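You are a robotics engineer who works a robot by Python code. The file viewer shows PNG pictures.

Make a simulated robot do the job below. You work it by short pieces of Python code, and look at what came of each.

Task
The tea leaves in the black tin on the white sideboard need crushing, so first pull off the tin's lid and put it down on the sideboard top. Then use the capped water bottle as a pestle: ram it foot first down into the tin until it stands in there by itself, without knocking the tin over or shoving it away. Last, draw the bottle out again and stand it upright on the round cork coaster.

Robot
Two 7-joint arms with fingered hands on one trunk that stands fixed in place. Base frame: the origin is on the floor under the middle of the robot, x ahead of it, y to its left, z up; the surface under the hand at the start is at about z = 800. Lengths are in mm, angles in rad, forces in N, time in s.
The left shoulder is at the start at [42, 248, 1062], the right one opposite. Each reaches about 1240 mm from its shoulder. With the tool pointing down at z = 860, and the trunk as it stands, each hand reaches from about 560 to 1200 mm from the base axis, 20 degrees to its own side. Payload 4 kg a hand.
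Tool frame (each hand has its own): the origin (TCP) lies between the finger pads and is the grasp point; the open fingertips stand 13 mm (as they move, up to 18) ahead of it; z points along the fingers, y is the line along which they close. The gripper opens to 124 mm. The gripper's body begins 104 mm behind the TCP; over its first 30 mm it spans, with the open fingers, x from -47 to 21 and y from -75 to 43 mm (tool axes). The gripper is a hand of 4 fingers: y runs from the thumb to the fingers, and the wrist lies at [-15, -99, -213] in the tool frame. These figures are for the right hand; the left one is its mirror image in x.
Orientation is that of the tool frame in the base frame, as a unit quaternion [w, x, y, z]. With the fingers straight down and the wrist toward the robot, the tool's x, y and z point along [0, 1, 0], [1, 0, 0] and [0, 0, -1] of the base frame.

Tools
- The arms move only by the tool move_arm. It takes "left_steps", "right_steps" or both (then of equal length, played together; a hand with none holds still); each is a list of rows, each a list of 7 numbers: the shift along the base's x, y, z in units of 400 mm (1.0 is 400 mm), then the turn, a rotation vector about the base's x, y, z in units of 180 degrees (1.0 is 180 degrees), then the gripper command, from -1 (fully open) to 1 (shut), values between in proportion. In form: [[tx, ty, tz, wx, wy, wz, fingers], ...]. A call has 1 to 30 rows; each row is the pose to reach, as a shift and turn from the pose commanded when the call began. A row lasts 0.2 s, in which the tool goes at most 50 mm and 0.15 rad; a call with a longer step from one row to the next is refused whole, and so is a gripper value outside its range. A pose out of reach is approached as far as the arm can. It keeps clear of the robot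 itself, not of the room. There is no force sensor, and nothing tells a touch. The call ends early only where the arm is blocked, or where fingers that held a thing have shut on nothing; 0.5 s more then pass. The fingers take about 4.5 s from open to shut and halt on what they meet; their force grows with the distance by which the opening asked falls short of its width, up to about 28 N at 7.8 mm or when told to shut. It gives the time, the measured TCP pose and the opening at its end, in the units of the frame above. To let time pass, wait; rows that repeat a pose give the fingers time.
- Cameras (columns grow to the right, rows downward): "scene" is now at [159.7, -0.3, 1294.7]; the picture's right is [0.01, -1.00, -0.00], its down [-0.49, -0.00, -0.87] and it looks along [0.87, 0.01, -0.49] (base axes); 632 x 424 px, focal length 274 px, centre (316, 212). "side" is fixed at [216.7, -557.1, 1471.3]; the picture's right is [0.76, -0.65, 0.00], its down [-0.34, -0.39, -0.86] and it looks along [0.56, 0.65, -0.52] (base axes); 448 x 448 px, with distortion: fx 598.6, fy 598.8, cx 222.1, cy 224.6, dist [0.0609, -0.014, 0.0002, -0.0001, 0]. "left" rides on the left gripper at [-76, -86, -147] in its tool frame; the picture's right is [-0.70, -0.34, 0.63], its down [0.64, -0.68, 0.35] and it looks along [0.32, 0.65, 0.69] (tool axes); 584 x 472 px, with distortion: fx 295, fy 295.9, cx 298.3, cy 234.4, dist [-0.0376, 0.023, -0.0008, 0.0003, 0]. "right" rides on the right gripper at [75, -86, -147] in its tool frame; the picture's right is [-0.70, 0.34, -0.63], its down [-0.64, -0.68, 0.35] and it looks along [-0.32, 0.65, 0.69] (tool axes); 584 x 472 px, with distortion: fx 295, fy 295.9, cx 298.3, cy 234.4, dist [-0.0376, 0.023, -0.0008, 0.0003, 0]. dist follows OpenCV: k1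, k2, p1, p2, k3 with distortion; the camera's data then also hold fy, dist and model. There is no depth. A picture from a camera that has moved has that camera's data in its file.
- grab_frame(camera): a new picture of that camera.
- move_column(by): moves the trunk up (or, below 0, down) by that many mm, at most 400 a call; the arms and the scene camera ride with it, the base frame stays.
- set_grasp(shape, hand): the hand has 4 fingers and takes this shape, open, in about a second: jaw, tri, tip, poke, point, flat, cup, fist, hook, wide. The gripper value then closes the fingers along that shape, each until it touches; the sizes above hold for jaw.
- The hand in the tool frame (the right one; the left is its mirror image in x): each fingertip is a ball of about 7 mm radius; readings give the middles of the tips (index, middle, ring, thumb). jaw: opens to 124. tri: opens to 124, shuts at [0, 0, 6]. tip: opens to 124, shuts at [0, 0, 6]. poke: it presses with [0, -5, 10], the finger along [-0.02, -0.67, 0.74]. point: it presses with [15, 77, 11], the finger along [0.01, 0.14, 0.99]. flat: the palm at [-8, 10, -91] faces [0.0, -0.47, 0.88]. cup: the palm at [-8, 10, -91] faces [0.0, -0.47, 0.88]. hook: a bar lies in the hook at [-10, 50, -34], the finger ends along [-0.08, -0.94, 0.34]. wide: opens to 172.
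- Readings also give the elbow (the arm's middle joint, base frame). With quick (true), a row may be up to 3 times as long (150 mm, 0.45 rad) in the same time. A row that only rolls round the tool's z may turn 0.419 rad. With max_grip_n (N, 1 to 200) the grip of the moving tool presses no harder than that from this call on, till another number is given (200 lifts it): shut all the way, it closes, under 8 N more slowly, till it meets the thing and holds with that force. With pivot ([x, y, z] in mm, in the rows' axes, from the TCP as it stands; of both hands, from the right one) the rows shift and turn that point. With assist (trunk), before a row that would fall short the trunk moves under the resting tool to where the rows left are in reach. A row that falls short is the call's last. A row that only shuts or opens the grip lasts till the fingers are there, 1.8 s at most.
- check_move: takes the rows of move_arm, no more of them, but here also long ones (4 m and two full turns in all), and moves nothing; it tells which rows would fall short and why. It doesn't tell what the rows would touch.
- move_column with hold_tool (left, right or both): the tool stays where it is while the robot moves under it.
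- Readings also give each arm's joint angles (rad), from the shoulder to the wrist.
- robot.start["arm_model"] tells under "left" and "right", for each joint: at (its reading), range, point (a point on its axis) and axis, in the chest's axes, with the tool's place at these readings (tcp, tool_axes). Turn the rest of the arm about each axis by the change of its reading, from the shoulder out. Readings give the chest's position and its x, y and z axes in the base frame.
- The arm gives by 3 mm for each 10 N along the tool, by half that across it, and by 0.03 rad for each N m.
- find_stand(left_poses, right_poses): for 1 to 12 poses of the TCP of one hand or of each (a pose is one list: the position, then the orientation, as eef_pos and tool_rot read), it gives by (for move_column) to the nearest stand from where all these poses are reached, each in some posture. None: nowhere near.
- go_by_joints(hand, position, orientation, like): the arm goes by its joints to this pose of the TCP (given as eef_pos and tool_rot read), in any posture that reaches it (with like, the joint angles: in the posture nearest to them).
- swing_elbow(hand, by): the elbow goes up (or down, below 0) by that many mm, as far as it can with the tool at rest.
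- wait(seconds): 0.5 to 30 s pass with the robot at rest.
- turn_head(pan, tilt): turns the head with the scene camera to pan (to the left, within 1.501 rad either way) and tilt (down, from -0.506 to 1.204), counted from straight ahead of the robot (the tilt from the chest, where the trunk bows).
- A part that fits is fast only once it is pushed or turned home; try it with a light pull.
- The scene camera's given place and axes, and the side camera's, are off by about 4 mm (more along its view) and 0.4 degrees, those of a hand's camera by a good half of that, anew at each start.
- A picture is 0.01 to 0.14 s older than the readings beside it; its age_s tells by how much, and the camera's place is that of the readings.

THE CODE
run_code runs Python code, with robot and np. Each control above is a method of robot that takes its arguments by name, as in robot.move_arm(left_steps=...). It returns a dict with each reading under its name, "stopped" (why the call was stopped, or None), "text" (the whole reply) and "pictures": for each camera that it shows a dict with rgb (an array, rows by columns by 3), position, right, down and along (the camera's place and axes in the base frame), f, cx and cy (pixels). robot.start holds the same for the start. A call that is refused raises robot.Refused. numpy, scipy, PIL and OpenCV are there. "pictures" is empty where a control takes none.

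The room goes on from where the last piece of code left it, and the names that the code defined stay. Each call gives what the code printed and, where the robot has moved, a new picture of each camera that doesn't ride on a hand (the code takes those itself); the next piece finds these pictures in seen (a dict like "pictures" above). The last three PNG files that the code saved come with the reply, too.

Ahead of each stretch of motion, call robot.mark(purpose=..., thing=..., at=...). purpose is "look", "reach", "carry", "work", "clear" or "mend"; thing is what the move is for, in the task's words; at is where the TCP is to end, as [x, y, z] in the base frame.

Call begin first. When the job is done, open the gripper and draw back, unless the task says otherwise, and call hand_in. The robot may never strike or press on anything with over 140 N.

Request:
begin()

```text
The code runs in /workdir/runs/start0.
t: 0.0
left_eef_pos: [593.4, 217.0, 1170.2]
left_tool_rot: [-0.001, 0.707, 0.707, -0.001]
left_grip_width: 124.0
left_shape: jaw
left_fingertips: [[-7.8, 69.0, 4.9], [9.1, 68.5, 4.6], [25.6, 70.5, -0.3], [0.3, -68.8, 1.1]]
left_joint angles: [1.864, 0.881, -0.977, 2.122, 1.389, -1.888, 1.117]
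left_elbow: [389.4, 630.1, 1128.0]
right_eef_pos: [712.0, -421.2, 1181.5]
right_tool_rot: [-0.001, 0.707, 0.707, 0.0]
right_grip_width: 123.7
right_shape: jaw
right_fingertips: [[8.0, 69.2, 4.2], [-8.6, 69.2, 4.9], [-26.3, 69.5, -0.6], [0.6, -69.7, 0.9]]
right_joint angles: [1.681, 1.005, -0.789, 1.789, -1.883, 1.803, -2.536]
right_elbow: [342.5, -672.0, 1076.8]
trunk travel left (down, up): [-225.0, 253.0]
chest position: [7.7, -1.0, 1066.6]
chest axes: [[0.9875, 0.0001, -0.1577], [0.0, 1.0, 0.0008], [0.1577, -0.0008, 0.9875]]
head pan, tilt: [0.009, 0.358]
at 0 s; pictures: scene, side
```

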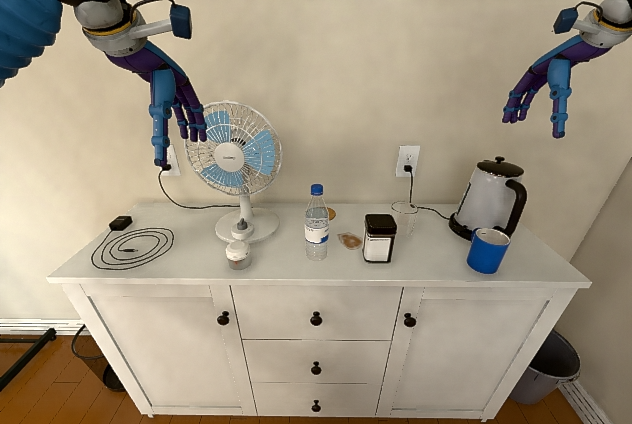

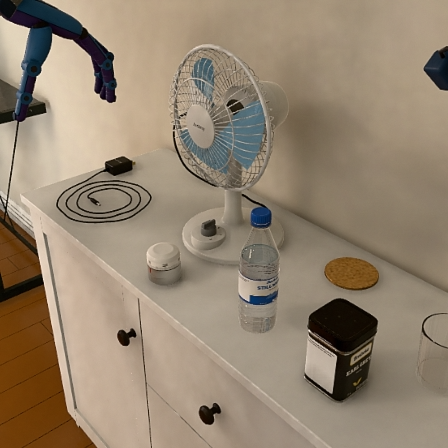

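```python
from PIL import Image
import cv2
print(robot.start.keys())
P={}
for c in ['scene','side','left','right']:
    r=robot.grab_frame(camera=c)
    p=r['pictures'][c]; P[c]=p
    print(c,{k:v for k,v in p.items() if k!='rgb'})
def crop(p,x0,y0,x1,y1,s,name):
    im=Image.fromarray(p['rgb']).crop((x0,y0,x1,y1)).resize((int((x1-x0)*s),int((y1-y0)*s)),Image.BICUBIC); im.save(name)
crop(P['scene'],280,170,440,290,7,'a.png')
crop(P['side'],220,190,448,420,5,'b.png')
crop(P['right'],0,0,584,472,2,'c.png')
print(robot.start['arm_model'])
```

```text
dict_keys(['stopped', 'text', 't', 'left_eef_pos', 'left_tool_rot', 'left_grip_width', 'left_shape', 'left_fingertips', 'left_joint angles', 'left_elbow', 'right_eef_pos', 'right_tool_rot', 'right_grip_width', 'right_shape', 'right_fingertips', 'right_joint angles', 'right_elbow', 'trunk travel left (down, up)', 'chest position', 'chest axes', 'head pan, tilt', 'pictures', 'arm_model'])
scene {'position': array([ 1.5970e+02, -3.0000e-01,  1.2947e+03]), 'right': array([ 0.0086, -1.    , -0.0022]), 'down': array([-0.4931, -0.0023, -0.87  ]), 'along': array([ 0.8699,  0.0085, -0.4931]), 'f': 273.7, 'cx': 316.0, 'cy': 212.0, 'age_s': 0.041}
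side {'position': array([ 216.7, -557.1, 1471.3]), 'right': array([ 0.7576, -0.6528,  0.    ]), 'down': array([-0.3378, -0.392 , -0.8557]), 'along': array([ 0.5586,  0.6483, -0.5174]), 'f': 598.6, 'cx': 222.1, 'cy': 224.6, 'fy': 598.8, 'dist': array([ 0.0609, -0.014 ,  0.0002, -0.0001,  0.    ]), 'model': 'radial', 'age_s': 0.079}
left {'position': array([ 507.3,  143. , 1315.9]), 'right': array([-0.3375, -0.6973, -0.6324]), 'down': array([-0.6836,  0.6433, -0.3445]), 'along': array([ 0.6471,  0.3161, -0.6939]), 'f': 295.0, 'cx': 298.3, 'cy': 234.4, 'fy': 295.9, 'dist': array([-0.0376,  0.023 , -0.0008,  0.0003,  0.    ]), 'model': 'radial', 'age_s': 0.044}
right {'position': array([ 624.8, -345. , 1327.1]), 'right': array([ 0.3371, -0.697 ,  0.633 ]), 'down': array([-0.6832, -0.6436, -0.3449]), 'along': array([ 0.6477, -0.3161, -0.6931]), 'f': 295.0, 'cx': 298.3, 'cy': 234.4, 'fy': 295.9, 'dist': array([-0.0376,  0.023 , -0.0008,  0.0003,  0.    ]), 'model': 'radial', 'age_s': 0.043}
{'left': {'at': [1.86384, 0.88087, -0.97686, 2.12249, 1.38928, -1.88914, 1.11771], 'range': [[-1.15192, 2.96706], [-0.40143, 2.56563], [-2.56563, 2.56563], [0.03491, 2.51327], [-2.86234, 2.86234], [-2.00713, 2.00713], [-3.00197, 3.00197]], 'point': [[34.4, 163.6, 1.2], [34.4, 248.9, 1.2], [129.3, 369.3, 30.2], [367.1, 630.8, 124.5], [404.1, 513.7, 223.7], [424.1, 235.2, 392.9], [463.8, 235.2, 354.8]], 'axis': [[-0.0001, -1.0, 0.0008], [-0.2937, 0.0008, 0.9559], [-0.6085, -0.7714, -0.1863], [0.656, -0.3568, -0.6652], [-0.0615, 0.8531, -0.5181], [-0.6215, -0.4389, -0.6489], [-0.7225, 0.0009, 0.6914]], 'slides': [False, False, False, False, False, False, False], 'tcp': [556.2, 219.9, 198.4], 'tool_axes': [[-0.0002, 1.0, -0.0016], [0.987, 0.0005, 0.1609], [0.1609, -0.0015, -0.987]]}, 'right': {'at':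 [1.68093, 1.00548, -0.78854, 1.78896, -1.88338, 1.80327, -2.53649], 'range': [[-1.15192, 2.96706], [-0.40143, 2.56563], [-2.56563, 2.56563], [0.03491, 2.51327], [-2.86234, 2.86234], [-2.00713, 2.00713], [-3.00197, 3.00197]], 'point': [[34.3, -161.9, 1.5], [34.3, -247.2, 1.6], [117.3, -378.9, 11.3], [329.7, -672.4, 62.0], [412.2, -614.4, 183.6], [538.4, -433.5, 424.2], [578.1, -433.6, 386.1]], 'axis': [[-0.0001, -1.0, 0.0008], [0.115, -0.0008, -0.9934], [0.532, -0.8445, 0.0622], [-0.6729, -0.377, 0.6365], [0.3867, 0.5542, 0.7371], [-0.3931, 0.8221, -0.4119], [0.7227, -0.0007, -0.6912]], 'slides': [False, False, False, False, False, False, False], 'tcp': [670.5, -418.7, 229.7], 'tool_axes': [[0.0001, 1.0, -0.0009], [0.9869, 0.0, 0.1612], [0.1612, -0.0009, -0.9869]]}}
at 0 s; pictures: a.png, b.png, c.png
```

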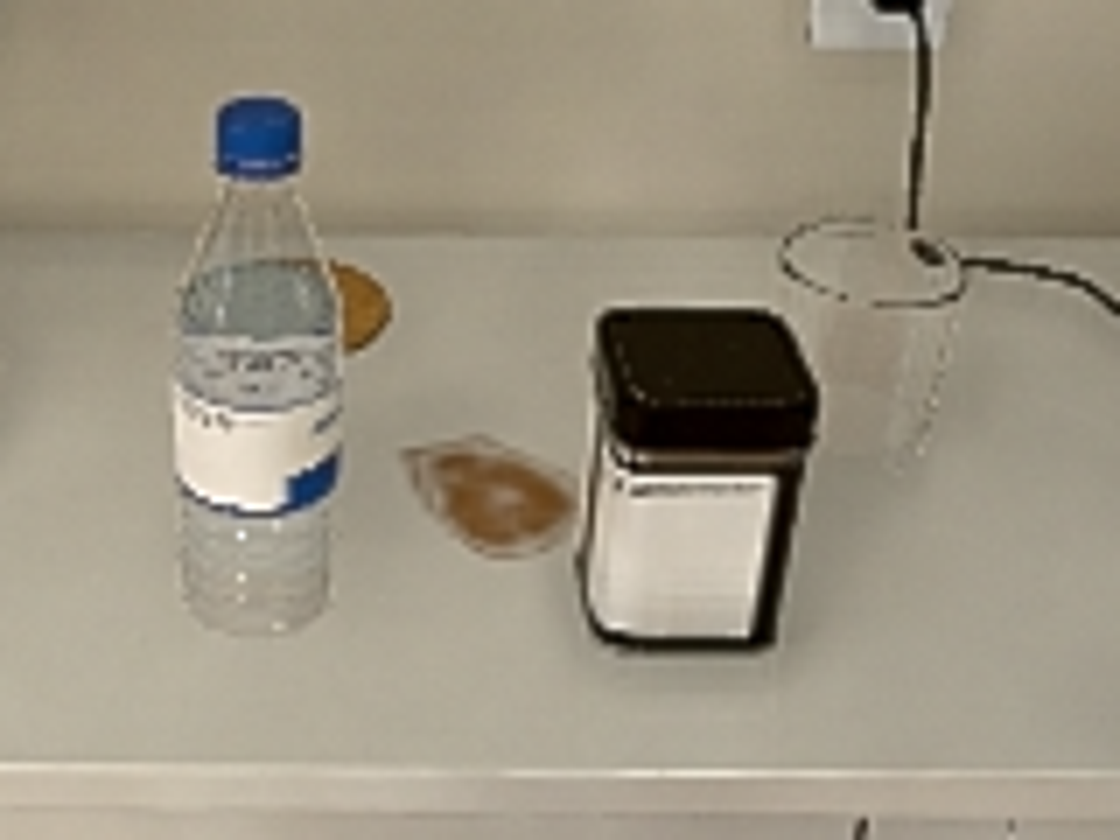

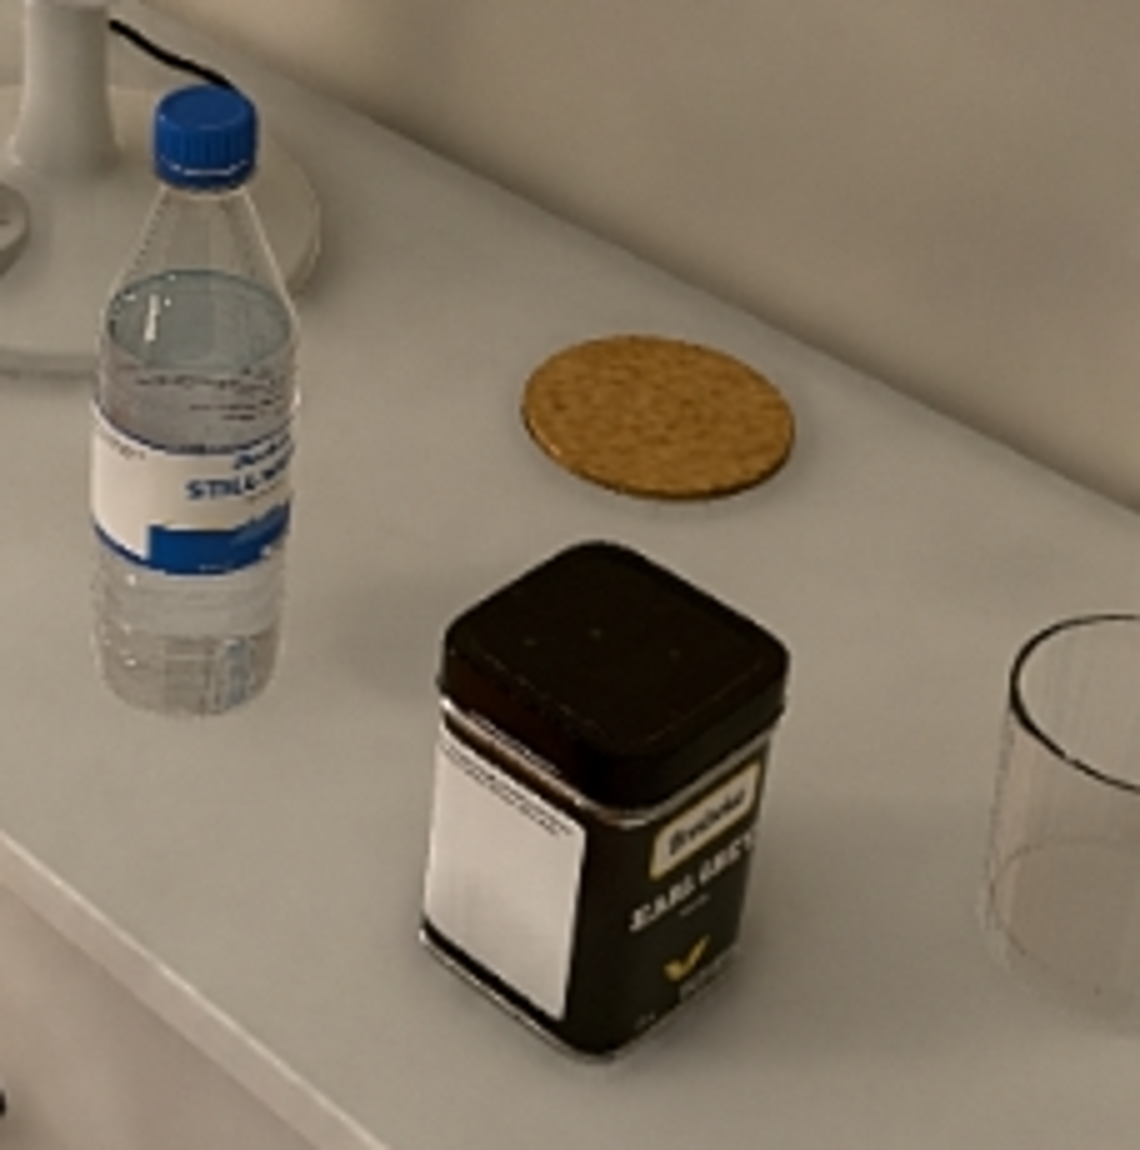

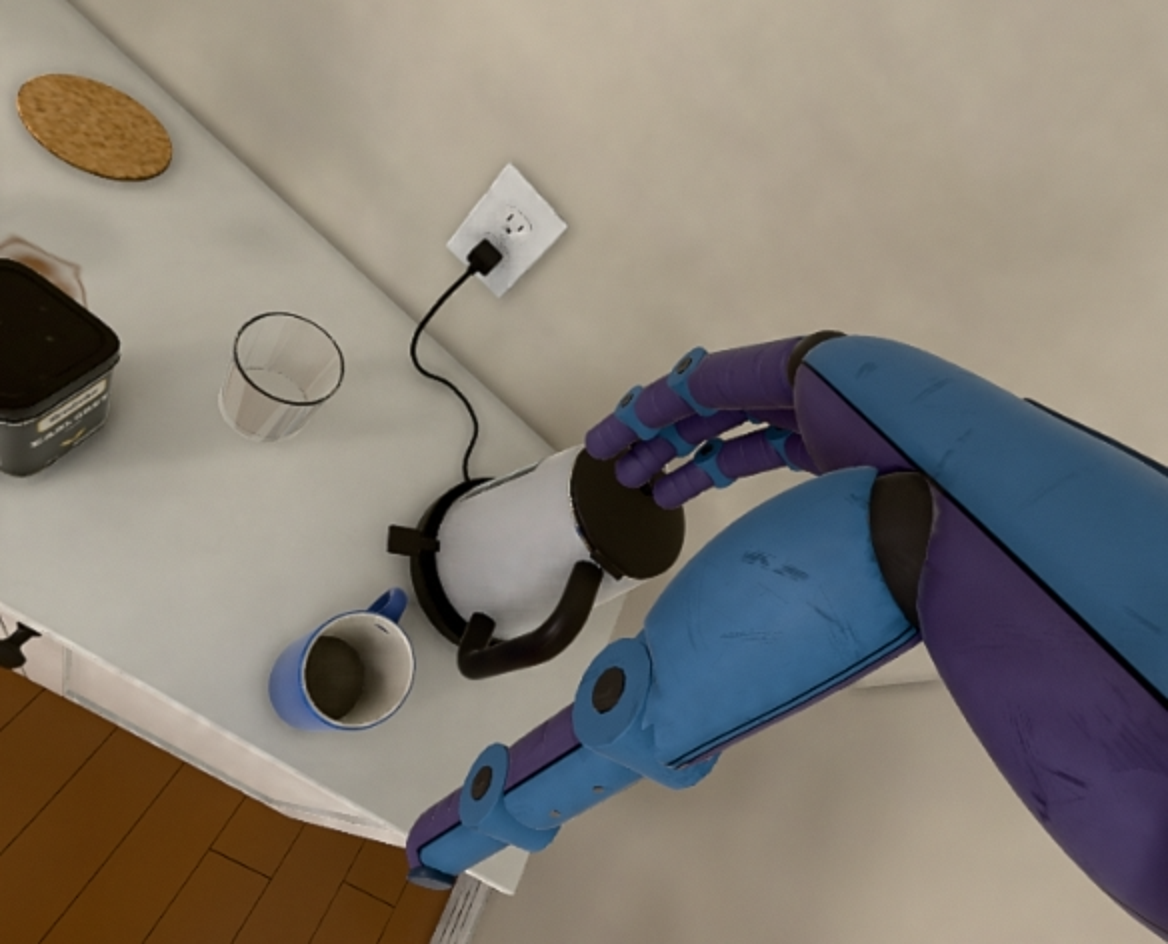

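```python
def KD(p):
    K=np.array([[p['f'],0,p['cx']],[0,p.get('fy',p['f']),p['cy']],[0,0,1.]])
    D=np.array(p.get('dist',np.zeros(5)),float)
    return K,D
def Rc(p): return np.array([p['right'],p['down'],p['along']],float)
def ray(p,u,v):
    K,D=KD(p)
    n=cv2.undistortPoints(np.array([[[u,v]]],float),K,D)[0,0]
    d=Rc(p).T@np.array([n[0],n[1],1.]); return np.array(p['position'],float),d/np.linalg.norm(d)
def proj(p,X):
    X=np.atleast_2d(np.array(X,float)); K,D=KD(p)
    Xc=(X-np.array(p['position']))@Rc(p).T
    uv,_=cv2.projectPoints(Xc.reshape(-1,1,3),np.zeros(3),np.zeros(3),K,D)
    return uv.reshape(-1,2)
def onz(p,u,v,z):
    o,d=ray(p,u,v); return o+d*(z-o[2])/d[2]
def tri(*obs):
    A=np.zeros((3,3));b=np.zeros(3)
    rs=[ray(*o) for o in obs]
    for o,d in rs:
        M=np.eye(3)-np.outer(d,d);A+=M;b+=M@o
    X=np.linalg.solve(A,b)
    return X.round(1),[round(float(np.linalg.norm(np.cross(X-o,d))),1) for o,d in rs]
sc=lambda x,y:(P['scene'],280+x/7-.5,170+y/7-.5)
sd=lambda x,y:(P['side'],220+x/5-.5,190+y/5-.5)
rt=lambda x,y:(P['right'],x/2-.5,y/2-.5)
print('cap top',tri(sc(259,113),sd(205,110)))
print('lid top',tri(sc(705,357),sd(615,648)))
print('coaster',tri(sd(659,414),rt(94,126)))
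print('glass rim',tri(sc(871,262),rt(289,358)))
print('bottle foot', onz(*sc(256,600),800), onz(*sd(187,665),800))
for u,v in [(48,277),(591,282),(134,204),(520,204)]: print(onz(P['scene'],u,v,800))
crop(P['left'],0,0,584,472,2,'c.png')
crop(P['scene'],0,0,632,424,2,'a.png')
crop(P['side'],0,0,448,448,2,'b.png')
```

```text
cap top (array([ 777.4,    3.9, 1017.8]), [1.3, 1.3])
lid top (array([ 781.5, -165.5,  914.2]), [2.3, 2.3])
coaster (array([1003.4,  -15. ,  808.6]), [2.1, 2.1])
glass rim (array([ 897.3, -264.2,  893.3]), [2.5, 2.5])
bottle foot [781.18758093   5.87988798 800.        ] [776.02564616   1.21375726 800.        ]
[687.60111343 699.75881026 800.        ]
[ 678.25329289 -687.29382589  800.        ]
[1091.98934116  714.39147786  800.        ]
[1098.61062744 -776.93365523  800.        ]
at 0 s; pictures: c.png, a.png, b.png
```

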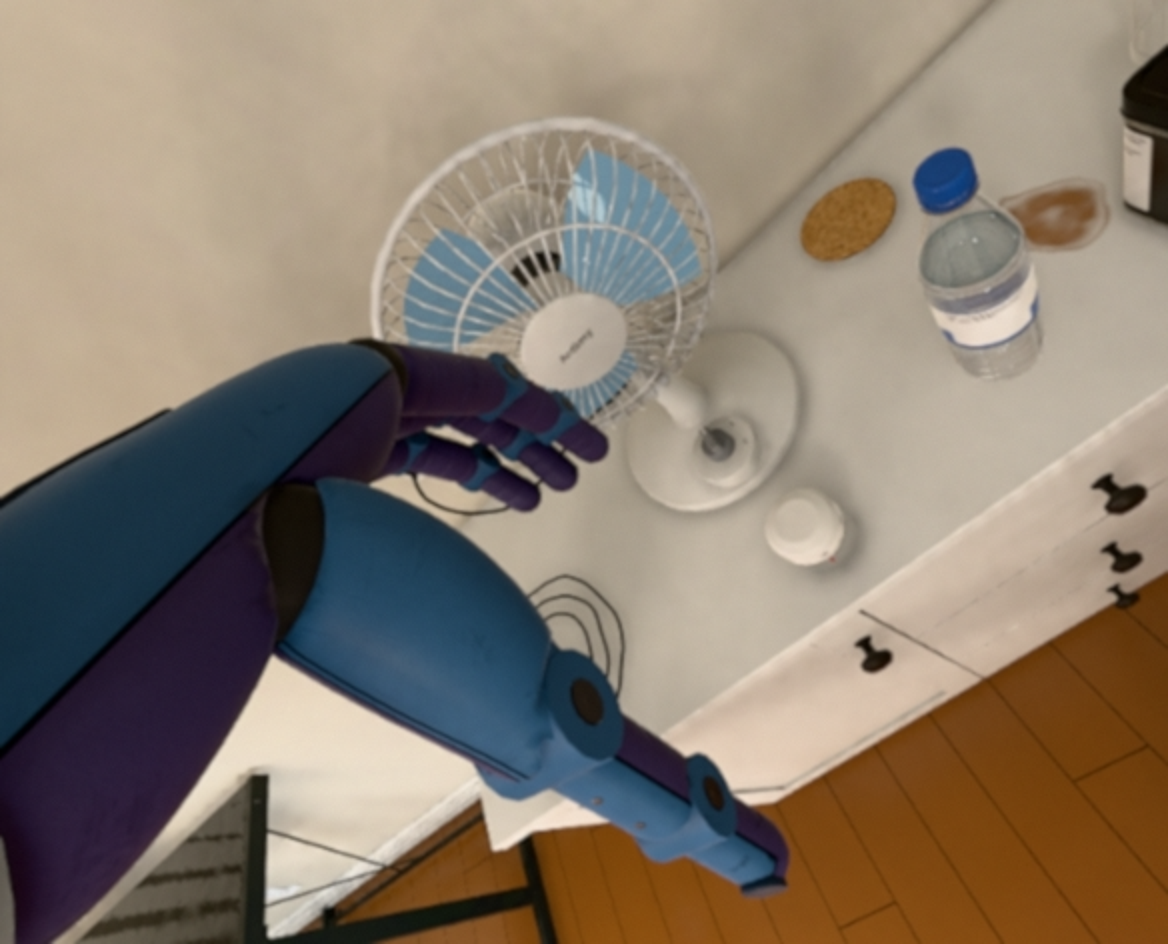

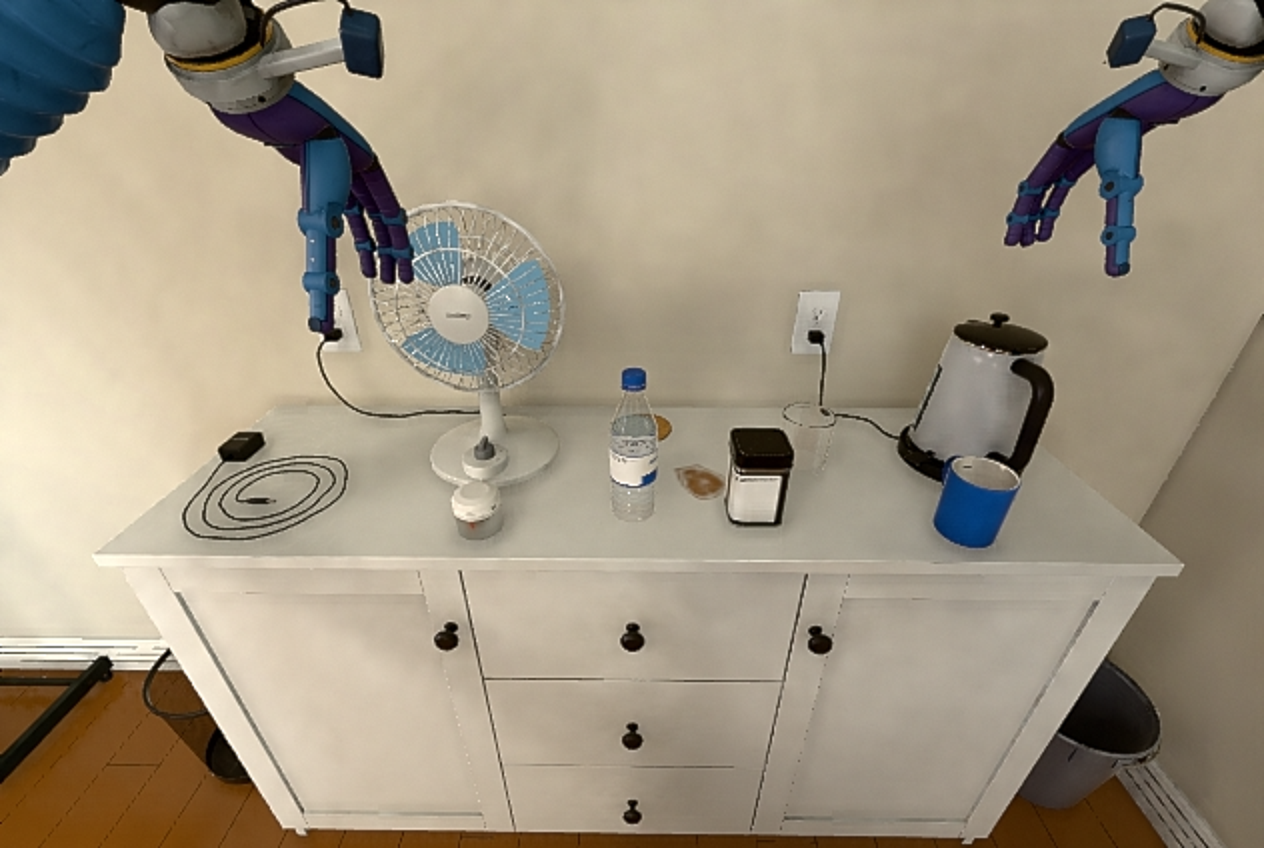

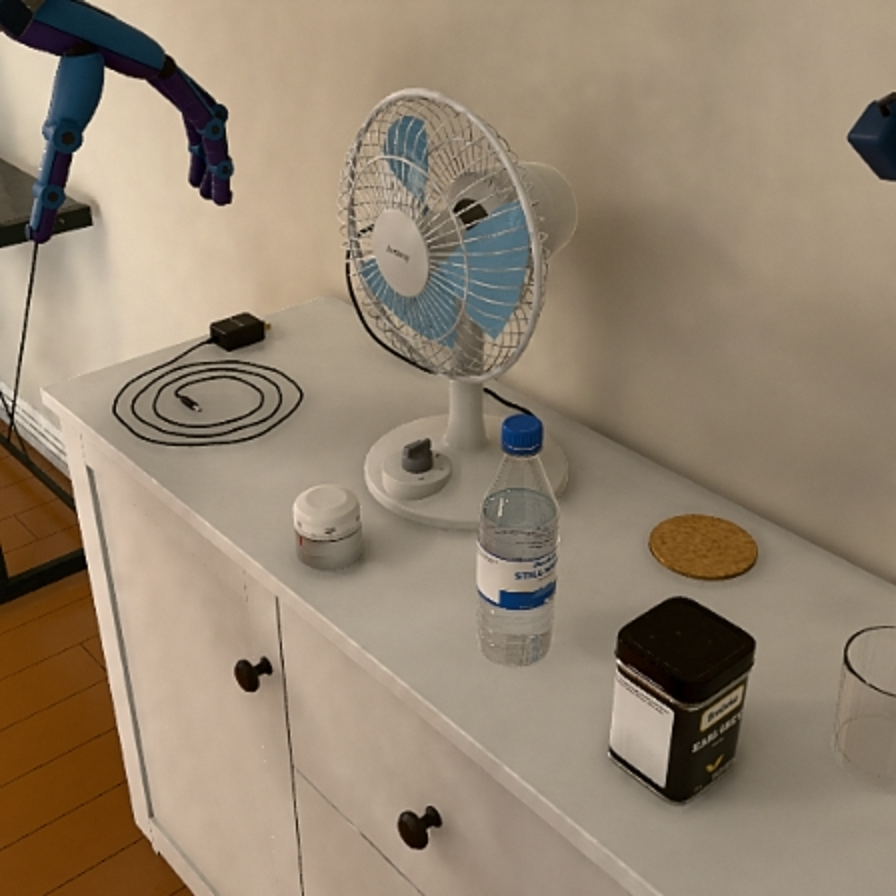

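```python
lf=lambda x,y:(P['left'],x/2-.5,y/2-.5)
print('cap',tri(sc(259,113),sd(205,110),lf(944,173)))
print('coaster',tri(sd(659,414),rt(94,126),lf(848,218)))
print('stain tip',tri(sc(400,452),lf(1000,203)))
print('knob',tri((P['scene'],315.5,318),(P['side'],206,414.5),lf(1124,499)))
from PIL import ImageDraw
def rsq(cx,cy,w,r,yaw,z,w2=None):
    w2=w2 or w
    pts=[]
    for k,(sx,sy) in enumerate([(1,1),(-1,1),(-1,-1),(1,-1)]):
        for a in np.linspace(0,np.pi/2,8)+k*np.pi/2:
            pts.append([sx*(w/2-r)+r*np.cos(a),sy*(w2/2-r)+r*np.sin(a)])
    pts=np.array(pts+[pts[0]]);c,s=np.cos(yaw),np.sin(yaw)
    return np.c_[pts@np.array([[c,s],[-s,c]])+[cx,cy],np.full(len(pts),z)]
def circ(cx,cy,r,z):
    a=np.linspace(0,2*np.pi,50);return np.c_[cx+r*np.cos(a),cy+r*np.sin(a),np.full(50,z)]
def over(p,box,s,curves,name=None,gamma=1.0):
    x0,y0,x1,y1=box
    rgb=(255*(p['rgb']/255.)**gamma).astype(np.uint8)
    im=Image.fromarray(rgb).crop(box).resize((int((x1-x0)*s),int((y1-y0)*s)),Image.BICUBIC)
    d=ImageDraw.Draw(im)
    for c in curves:
        uv=(proj(p,c)+.5-[x0,y0])*s
        if len(uv)==1: d.ellipse([uv[0,0]-3,uv[0,1]-3,uv[0,0]+3,uv[0,1]+3],outline=(255,0,0))
        else: d.line([tuple(q) for q in uv],fill=(255,0,0),width=1)
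    if name: im.save(name)
    return im
cv=[rsq(781,-165,76,15,0,914),rsq(781,-165,76,15,0,896),rsq(781,-165,74,15,0,802),circ(777,4,32,802),circ(777,4,32,940),circ(777,4,15,1018),circ(1003,-15,48,806)]
over(P['scene'],(280,170,440,290),7,cv,'a.png',.6)
over(P['side'],(220,190,448,420),5,cv,'b.png',.6)
over(P['right'],(0,20,200,260),5,cv,'c.png',.6)
```

```text
cap (array([ 773.2,    2.2, 1019.2]), [2.7, 1.8, 2.3])
coaster (array([1000.5,  -17. ,  811. ]), [2.0, 2.3, 0.9])
stain tip (array([850.5, -66.7, 839. ]), [15.4, 15.4])
knob (array([663.3,   2. , 668.4]), [8.2, 6.5, 2.0])
at 0 s; pictures: a.png, b.png, c.png
```

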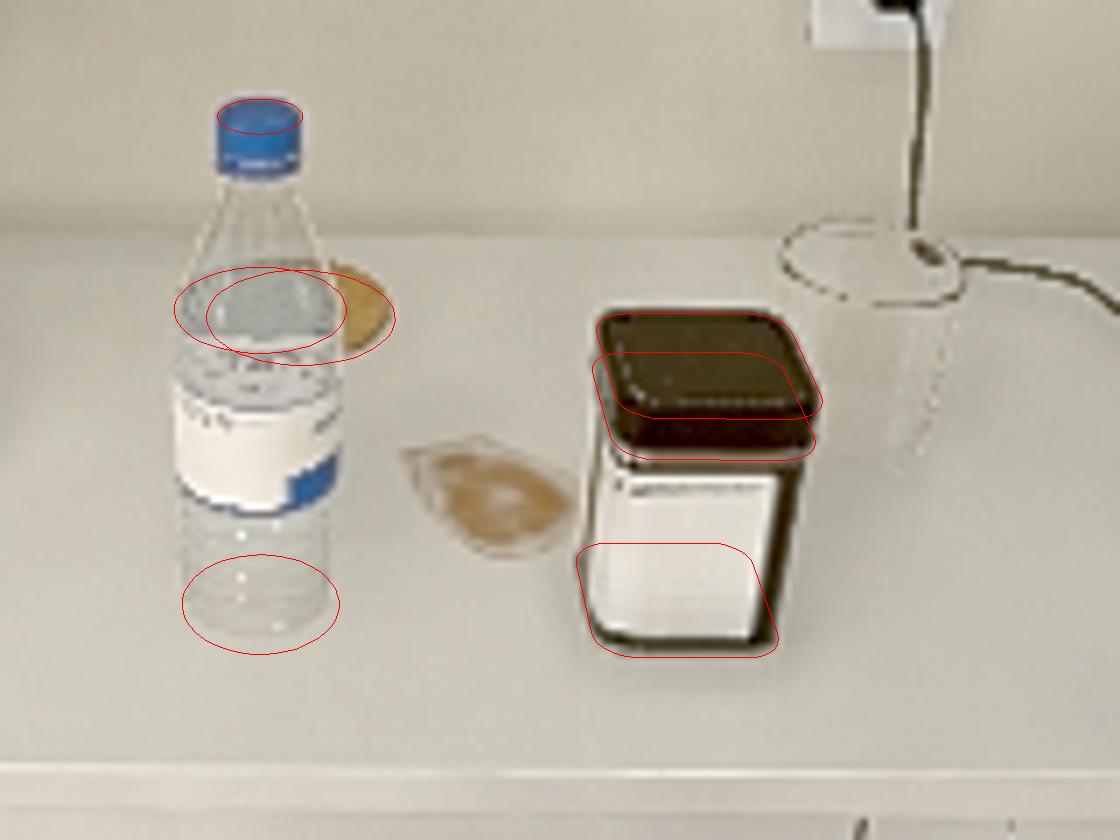

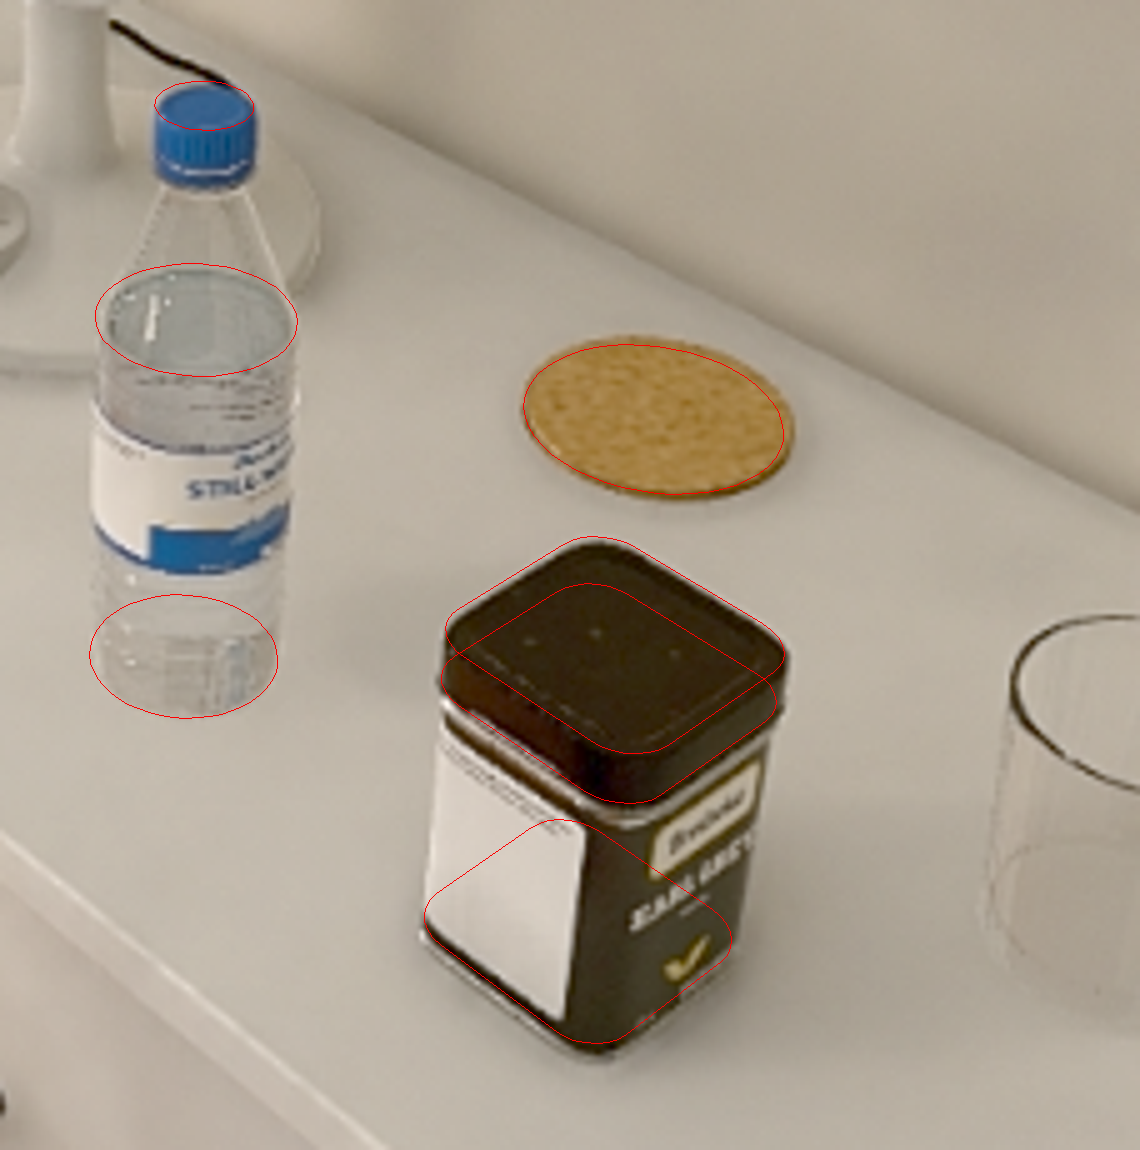

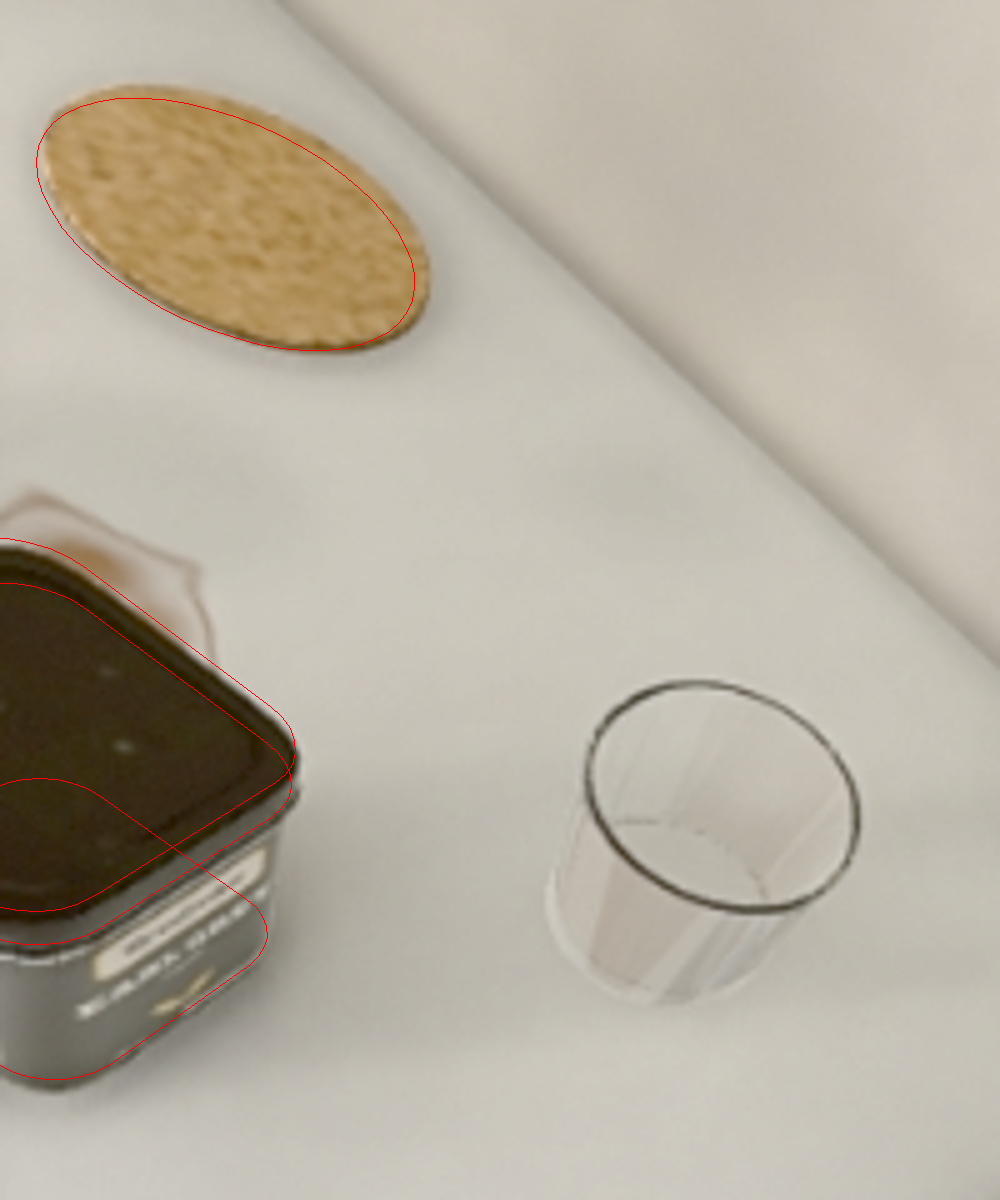

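```python
from scipy.spatial.transform import Rotation as Ro, Slerp
s2=lambda x,y:(P['scene'],x/2-.5,y/2-.5)
d2=lambda x,y:(P['side'],x/2-.5,y/2-.5)
print('fan hub',tri(s2(459,315),d2(400,253),lf(574,340)))
print('jar top',tri(s2(474,494),d2(327,502),lf(803,525)))
print('mug rim',tri(s2(983,473),rt(358,669)))
print('kettle lid',tri(s2(1000,337),rt(628,512)))
for x in (880,900,920):
    for uv in [(565,300),(455,202)]:
        o,d=ray(*s2(*uv)); print(x,uv,(o+d*(x-o[0])/d[0]).round())
# table edges seen by several cameras
for z in (798,803,808):
    print(z,'front',onz(*sc(560,768),z).round(),onz(*sd(200,1000),z).round(),onz(*rt(200,717),z).round(),onz(*lf(1000,500),z).round())
    print(z,'back',onz(*sc(560,235),z).round(),onz(*sd(700,285),z).round(),onz(*rt(250,168),z).round(),onz(*lf(900,92),z).round())
def q2R(q): return Ro.from_quat([q[1],q[2],q[3],q[0]])
def R2q(R):
    q=R.as_quat(); return [float(q[3]),float(q[0]),float(q[1]),float(q[2])]
def Ryz(y,z):
    y=np.array(y,float);z=np.array(z,float);z/=np.linalg.norm(z);y-=z*(y@z);y/=np.linalg.norm(y)
    return Ro.from_matrix(np.c_[np.cross(y,z),y,z])
S=robot.start
def row(p0,R0,p,R,g):
    return [*((np.array(p)-p0)/400).tolist(),*((R*R0.inv()).as_rotvec()/np.pi).tolist(),float(g)]
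pl=np.array(S['left_eef_pos']);Rl=q2R(S['left_tool_rot']);pr=np.array(S['right_eef_pos']);Rr=q2R(S['right_tool_rot'])
p=np.radians(15)
RL=Ryz([0,-1,0],[np.cos(p),0,-np.sin(p)])
r=robot.check_move(left_steps=[row(pl,Rl,[670,-165,880],RL,-1),row(pl,Rl,[772,-165,848],RL,-1)],right_steps=[row(pr,Rr,[781,-165,1050],Rr,-1),row(pr,Rr,[781,-165,914],Rr,-.6)])
print(r)
```

```text
fan hub (array([ 840.5,  228.1, 1071. ]), [1.8, 0.9, 1.9])
jar top (array([730.6, 208. , 864.8]), [4.5, 2.6, 2.5])
mug rim (array([ 738. , -442.7,  896.9]), [3.1, 3.1])
kettle lid (array([ 907. , -522.7, 1016.1]), [3.8, 3.8])
880 (565, 300) [ 880.   97. 1079.]
880 (455, 202) [ 880.  225. 1202.]
900 (565, 300) [ 900.  100. 1073.]
900 (455, 202) [ 900.  232. 1199.]
920 (565, 300) [ 920.  103. 1067.]
920 (455, 202) [ 920.  238. 1196.]
798 front [ 687. -106.  798.] [ 676. -109.  798.] [ 677. -392.  798.] [678.  84. 798.]
798 back [1107. -161.  798.] [1100.   38.  798.] [1098.  -88.  798.] [1099. -156.  798.]
803 front [ 681. -105.  803.] [ 673. -112.  803.] [ 677. -391.  803.] [676.  84. 803.]
803 back [1098. -159.  803.] [1093.   33.  803.] [1094.  -91.  803.] [1093. -153.  803.]
808 front [ 676. -104.  808.] [ 669. -116.  808.] [ 676. -391.  808.] [675.  85. 808.]
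808 back [1088. -158.  808.] [1087.   29.  808.] [1089.  -93.  808.] [1088. -151.  808.]
{'stopped': None, 'text': 'every row is in reach\nleft fingertips at the last pose, as now bent (base frame): [[774.0, -232.0, 840.0], [778.0, -232.0, 856.0], [778.0, -233.0, 874.0], [772.0, -94.0, 848.0]]\nright fingertips at the last pose, as now bent (base frame): [[849.0, -155.0, 910.0], [849.0, -172.0, 910.0], [850.0, -189.0, 915.0], [711.0, -163.0, 914.0]]', 'every row is in reach': '', 'left fingertips at the last pose, as now bent (base frame)': [[774.0, -232.0, 840.0], [778.0, -232.0, 856.0], [778.0, -233.0, 874.0], [772.0, -94.0, 848.0]], 'right fingertips at the last pose, as now bent (base frame)': [[849.0, -155.0, 910.0], [849.0, -172.0, 910.0], [850.0, -189.0, 915.0], [711.0, -163.0, 914.0]], 'pictures': {}}
at 0 s; pictures: scene, side
```

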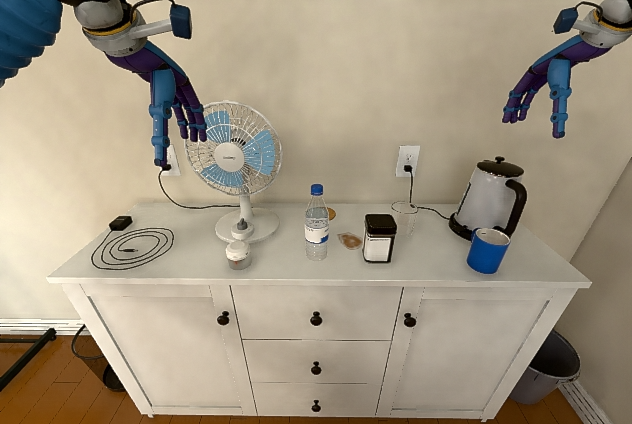

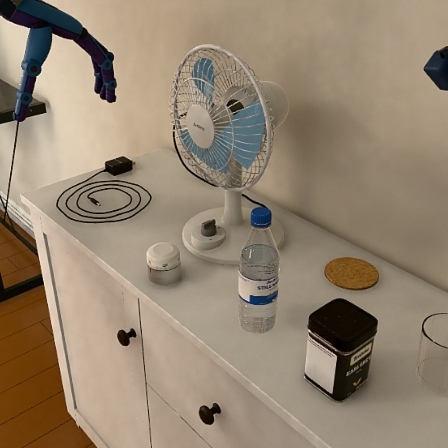

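```python
from scipy.interpolate import BSpline
CMD={'left':[pl.copy(),Rl,-1.],'right':[pr.copy(),Rr,-1.]}
RD=Ryz([1,0,0],[0,0,-1])
G=lambda w:float(np.clip(1-w/62.,-1,1))
def dense(st,wps,blend=40):
    # wps: list of (pos,R,g); straight legs with rounded corners
    W=[st]+[list(w) for w in wps]
    R0=st[1]
    V=np.array([[*np.array(w[0],float),*((w[1]*R0.inv()).as_rotvec()*320),w[2]] for w in W])
    pts=[V[0]]
    def line(a,b):
        for t in np.linspace(0,1,60)[1:]: pts.append(a+(b-a)*t)
    for i in range(1,len(V)-1):
        la=np.linalg.norm((V[i]-V[i-1])[:3]);lb=np.linalg.norm((V[i+1]-V[i])[:3])
        b=blend[i-1] if hasattr(blend,'__len__') else blend
        a=V[i]+(V[i-1]-V[i])*min(.5,b/max(la,1e-6));c=V[i]+(V[i+1]-V[i])*min(.5,b/max(lb,1e-6))
        line(pts[-1],a)
        for t in np.linspace(0,1,40)[1:]: pts.append((1-t)**2*a+2*t*(1-t)*V[i]+t*t*c)
    line(pts[-1],V[-1])
    return np.array(pts)
def plan(hand,wps,n=None,step=35,blend=40,st=None):
    st=st or CMD[hand]
    D=dense(st,wps,blend); d=np.diff(D,axis=0)
    s=np.r_[0,np.cumsum(np.maximum(np.maximum(np.linalg.norm(d[:,:3],axis=1),np.linalg.norm(d[:,3:6],axis=1)),1e-6))]
    if n is None: n=int(np.ceil(s[-1]/step))+2
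    k=np.arange(n); v=np.minimum(1,np.minimum((k+1)/3,(n-k)/3)); u=np.cumsum(v)/v.sum()*s[-1]
    Q=np.array([np.interp(u,s,D[:,j]) for j in range(7)]).T
    return [[*((q[:3]-st[0])/400).tolist(),*(q[3:6]/320/np.pi).tolist(),float(np.clip(q[6],-1,1))] for q in Q]
LAST=None
def show(r):
    print('t',r.get('t'),'stopped',r['stopped'])
    for h in ('left','right'):
        e=(q2R(r[h+'_tool_rot'])*CMD[h][1].inv()).as_rotvec()
        print(h,r[h+'_eef_pos'],'cmd',CMD[h][0].round(1),'roterr',e.round(3),'w',r[h+'_grip_width'],'\n  tips',r[h+'_fingertips'],'\n  q',r[h+'_joint angles'],'elbow',r[h+'_elbow'])
def go(left=None,right=None,**kw):
    global LAST
    a={}
    if left is not None:a['left_steps']=left
    if right is not None:a['right_steps']=right
    r=robot.move_arm(**a,**kw);LAST=r
    for h,rows in (('left',left),('right',right)):
        if rows is not None:
            q=np.array(rows[-1]);c=CMD[h]
            CMD[h]=[c[0]+q[:3]*400,Ro.from_rotvec(q[3:6]*np.pi)*c[1],q[6]]
    show(r)
    if r['stopped']: print(r['text'])
    return r
def snap():
    return {c:robot.grab_frame(camera=c)['pictures'][c] for c in ['scene','side','left','right']}
TIN=np.array([780.,-166.])
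zL=RL.as_matrix()[:,2]
LG=np.array([TIN[0]-9,TIN[1],847])
Lrows=plan('left',[(LG-165*zL+[0,25,25],RL,G(116)),(LG-85*zL,RL,G(112))],n=22,blend=90)
Rrows=plan('right',[([775,-172,1070],RD,G(106)),([TIN[0],TIN[1],985],RD,G(102))],n=22,blend=80)
A=np.array(Lrows);print((A[:,:3]*400+pl).round());print(np.linalg.norm(np.diff(A[:,3:6],axis=0),axis=1).max()*np.pi)
print(robot.check_move(left_steps=Lrows,right_steps=Rrows)['text'])
```

```text
[[ 5.940e+02  2.100e+02  1.165e+03]
 [ 5.940e+02  1.970e+02  1.156e+03]
 [ 5.950e+02  1.770e+02  1.142e+03]
 [ 5.960e+02  1.580e+02  1.128e+03]
 [ 5.970e+02  1.380e+02  1.114e+03]
 [ 5.980e+02  1.180e+02  1.100e+03]
 [ 5.990e+02  9.800e+01  1.085e+03]
 [ 6.000e+02  7.800e+01  1.071e+03]
 [ 6.010e+02  5.900e+01  1.057e+03]
 [ 6.020e+02  3.900e+01  1.043e+03]
 [ 6.030e+02  1.900e+01  1.029e+03]
 [ 6.040e+02 -1.000e+00  1.015e+03]
 [ 6.050e+02 -2.100e+01  1.001e+03]
 [ 6.070e+02 -4.000e+01  9.860e+02]
 [ 6.080e+02 -6.000e+01  9.720e+02]
 [ 6.090e+02 -8.000e+01  9.580e+02]
 [ 6.120e+02 -1.010e+02  9.430e+02]
 [ 6.190e+02 -1.220e+02  9.250e+02]
 [ 6.340e+02 -1.440e+02  9.040e+02]
 [ 6.600e+02 -1.570e+02  8.860e+02]
 [ 6.790e+02 -1.630e+02  8.750e+02]
 [ 6.890e+02 -1.660e+02  8.690e+02]]
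0.10798622008036768
every row is in reach
left fingertips at the last pose, as now bent (base frame): [[691.0, -233.0, 861.0], [695.0, -233.0, 877.0], [695.0, -234.0, 895.0], [689.0, -95.0, 869.0]]
right fingertips at the last pose, as now bent (base frame): [[848.0, -156.0, 981.0], [848.0, -173.0, 981.0], [849.0, -190.0, 986.0], [710.0, -164.0, 985.0]]
at 0 s; pictures: scene, side
```

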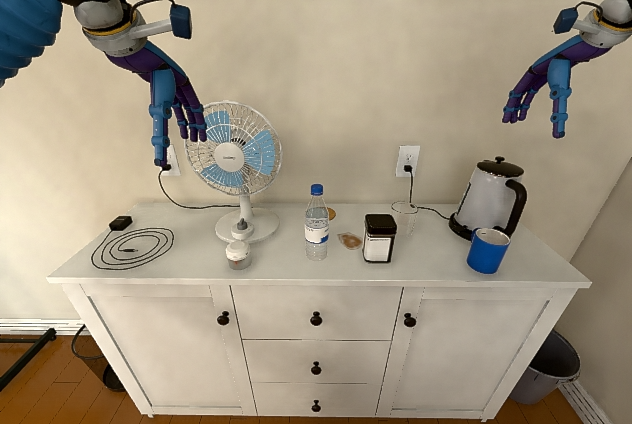

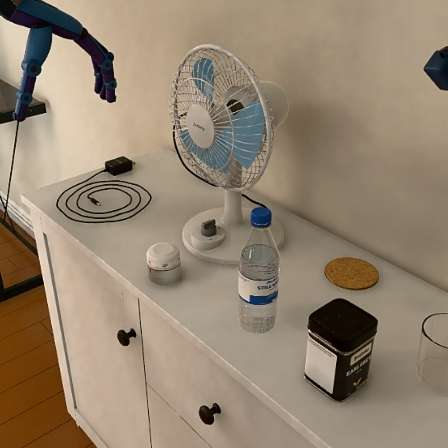

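```python
robot.mark(purpose='reach',thing="black tin and its lid",at=[TIN[0],TIN[1],914])
r=robot.set_grasp(shape='tri',hand='right');print(r['right_fingertips'],r['right_grip_width'])
r=go(Lrows,Rrows)
P1=snap()
cv=[rsq(780,-166,76,15,0,914),rsq(780,-166,76,15,0,896),rsq(780,-166,74,15,0,804),circ(775,3,32,804),circ(775,3,32,940),circ(775,3,15,1018),circ(1001,-17,49,810)]
over(P1['left'],(0,0,584,472),2,cv,'a.png',.7)
over(P1['right'],(0,0,584,472),2,cv,'b.png',.7)
```

```text
[[8.7, 68.3, 4.9], [-8.6, 69.2, 4.9], [-23.4, -10.1, -64.6], [0.6, -69.7, 0.9]] 123.9
t 6.6 stopped None
left [688.0, -164.7, 869.1] cmd [ 688.9 -166.   869. ] roterr [-0.002  0.004 -0.001] w 112.0 
  tips [[-8.5, 62.6, 4.5], [8.6, 62.6, 5.1], [25.4, 64.1, -0.7], [0.0, -64.1, 2.9]] 
  q [1.759, 0.36, -1.864, 2.128, -0.023, -1.084, 0.342] elbow [541.7, 395.5, 1070.7]
right [779.2, -164.8, 986.1] cmd [ 780. -166.  985.] roterr [0.003 0.003 0.   ] w 101.3 
  tips [[9.0, 58.3, 5.0], [-9.7, 57.5, 5.1], [-24.7, -10.0, -66.8], [0.4, -58.5, 3.9]] 
  q [1.522, 0.689, -1.014, 1.876, -2.183, 1.689, -2.176] elbow [458.2, -553.5, 996.3]
at 7 s; pictures: scene, side, a.png, b.png
```

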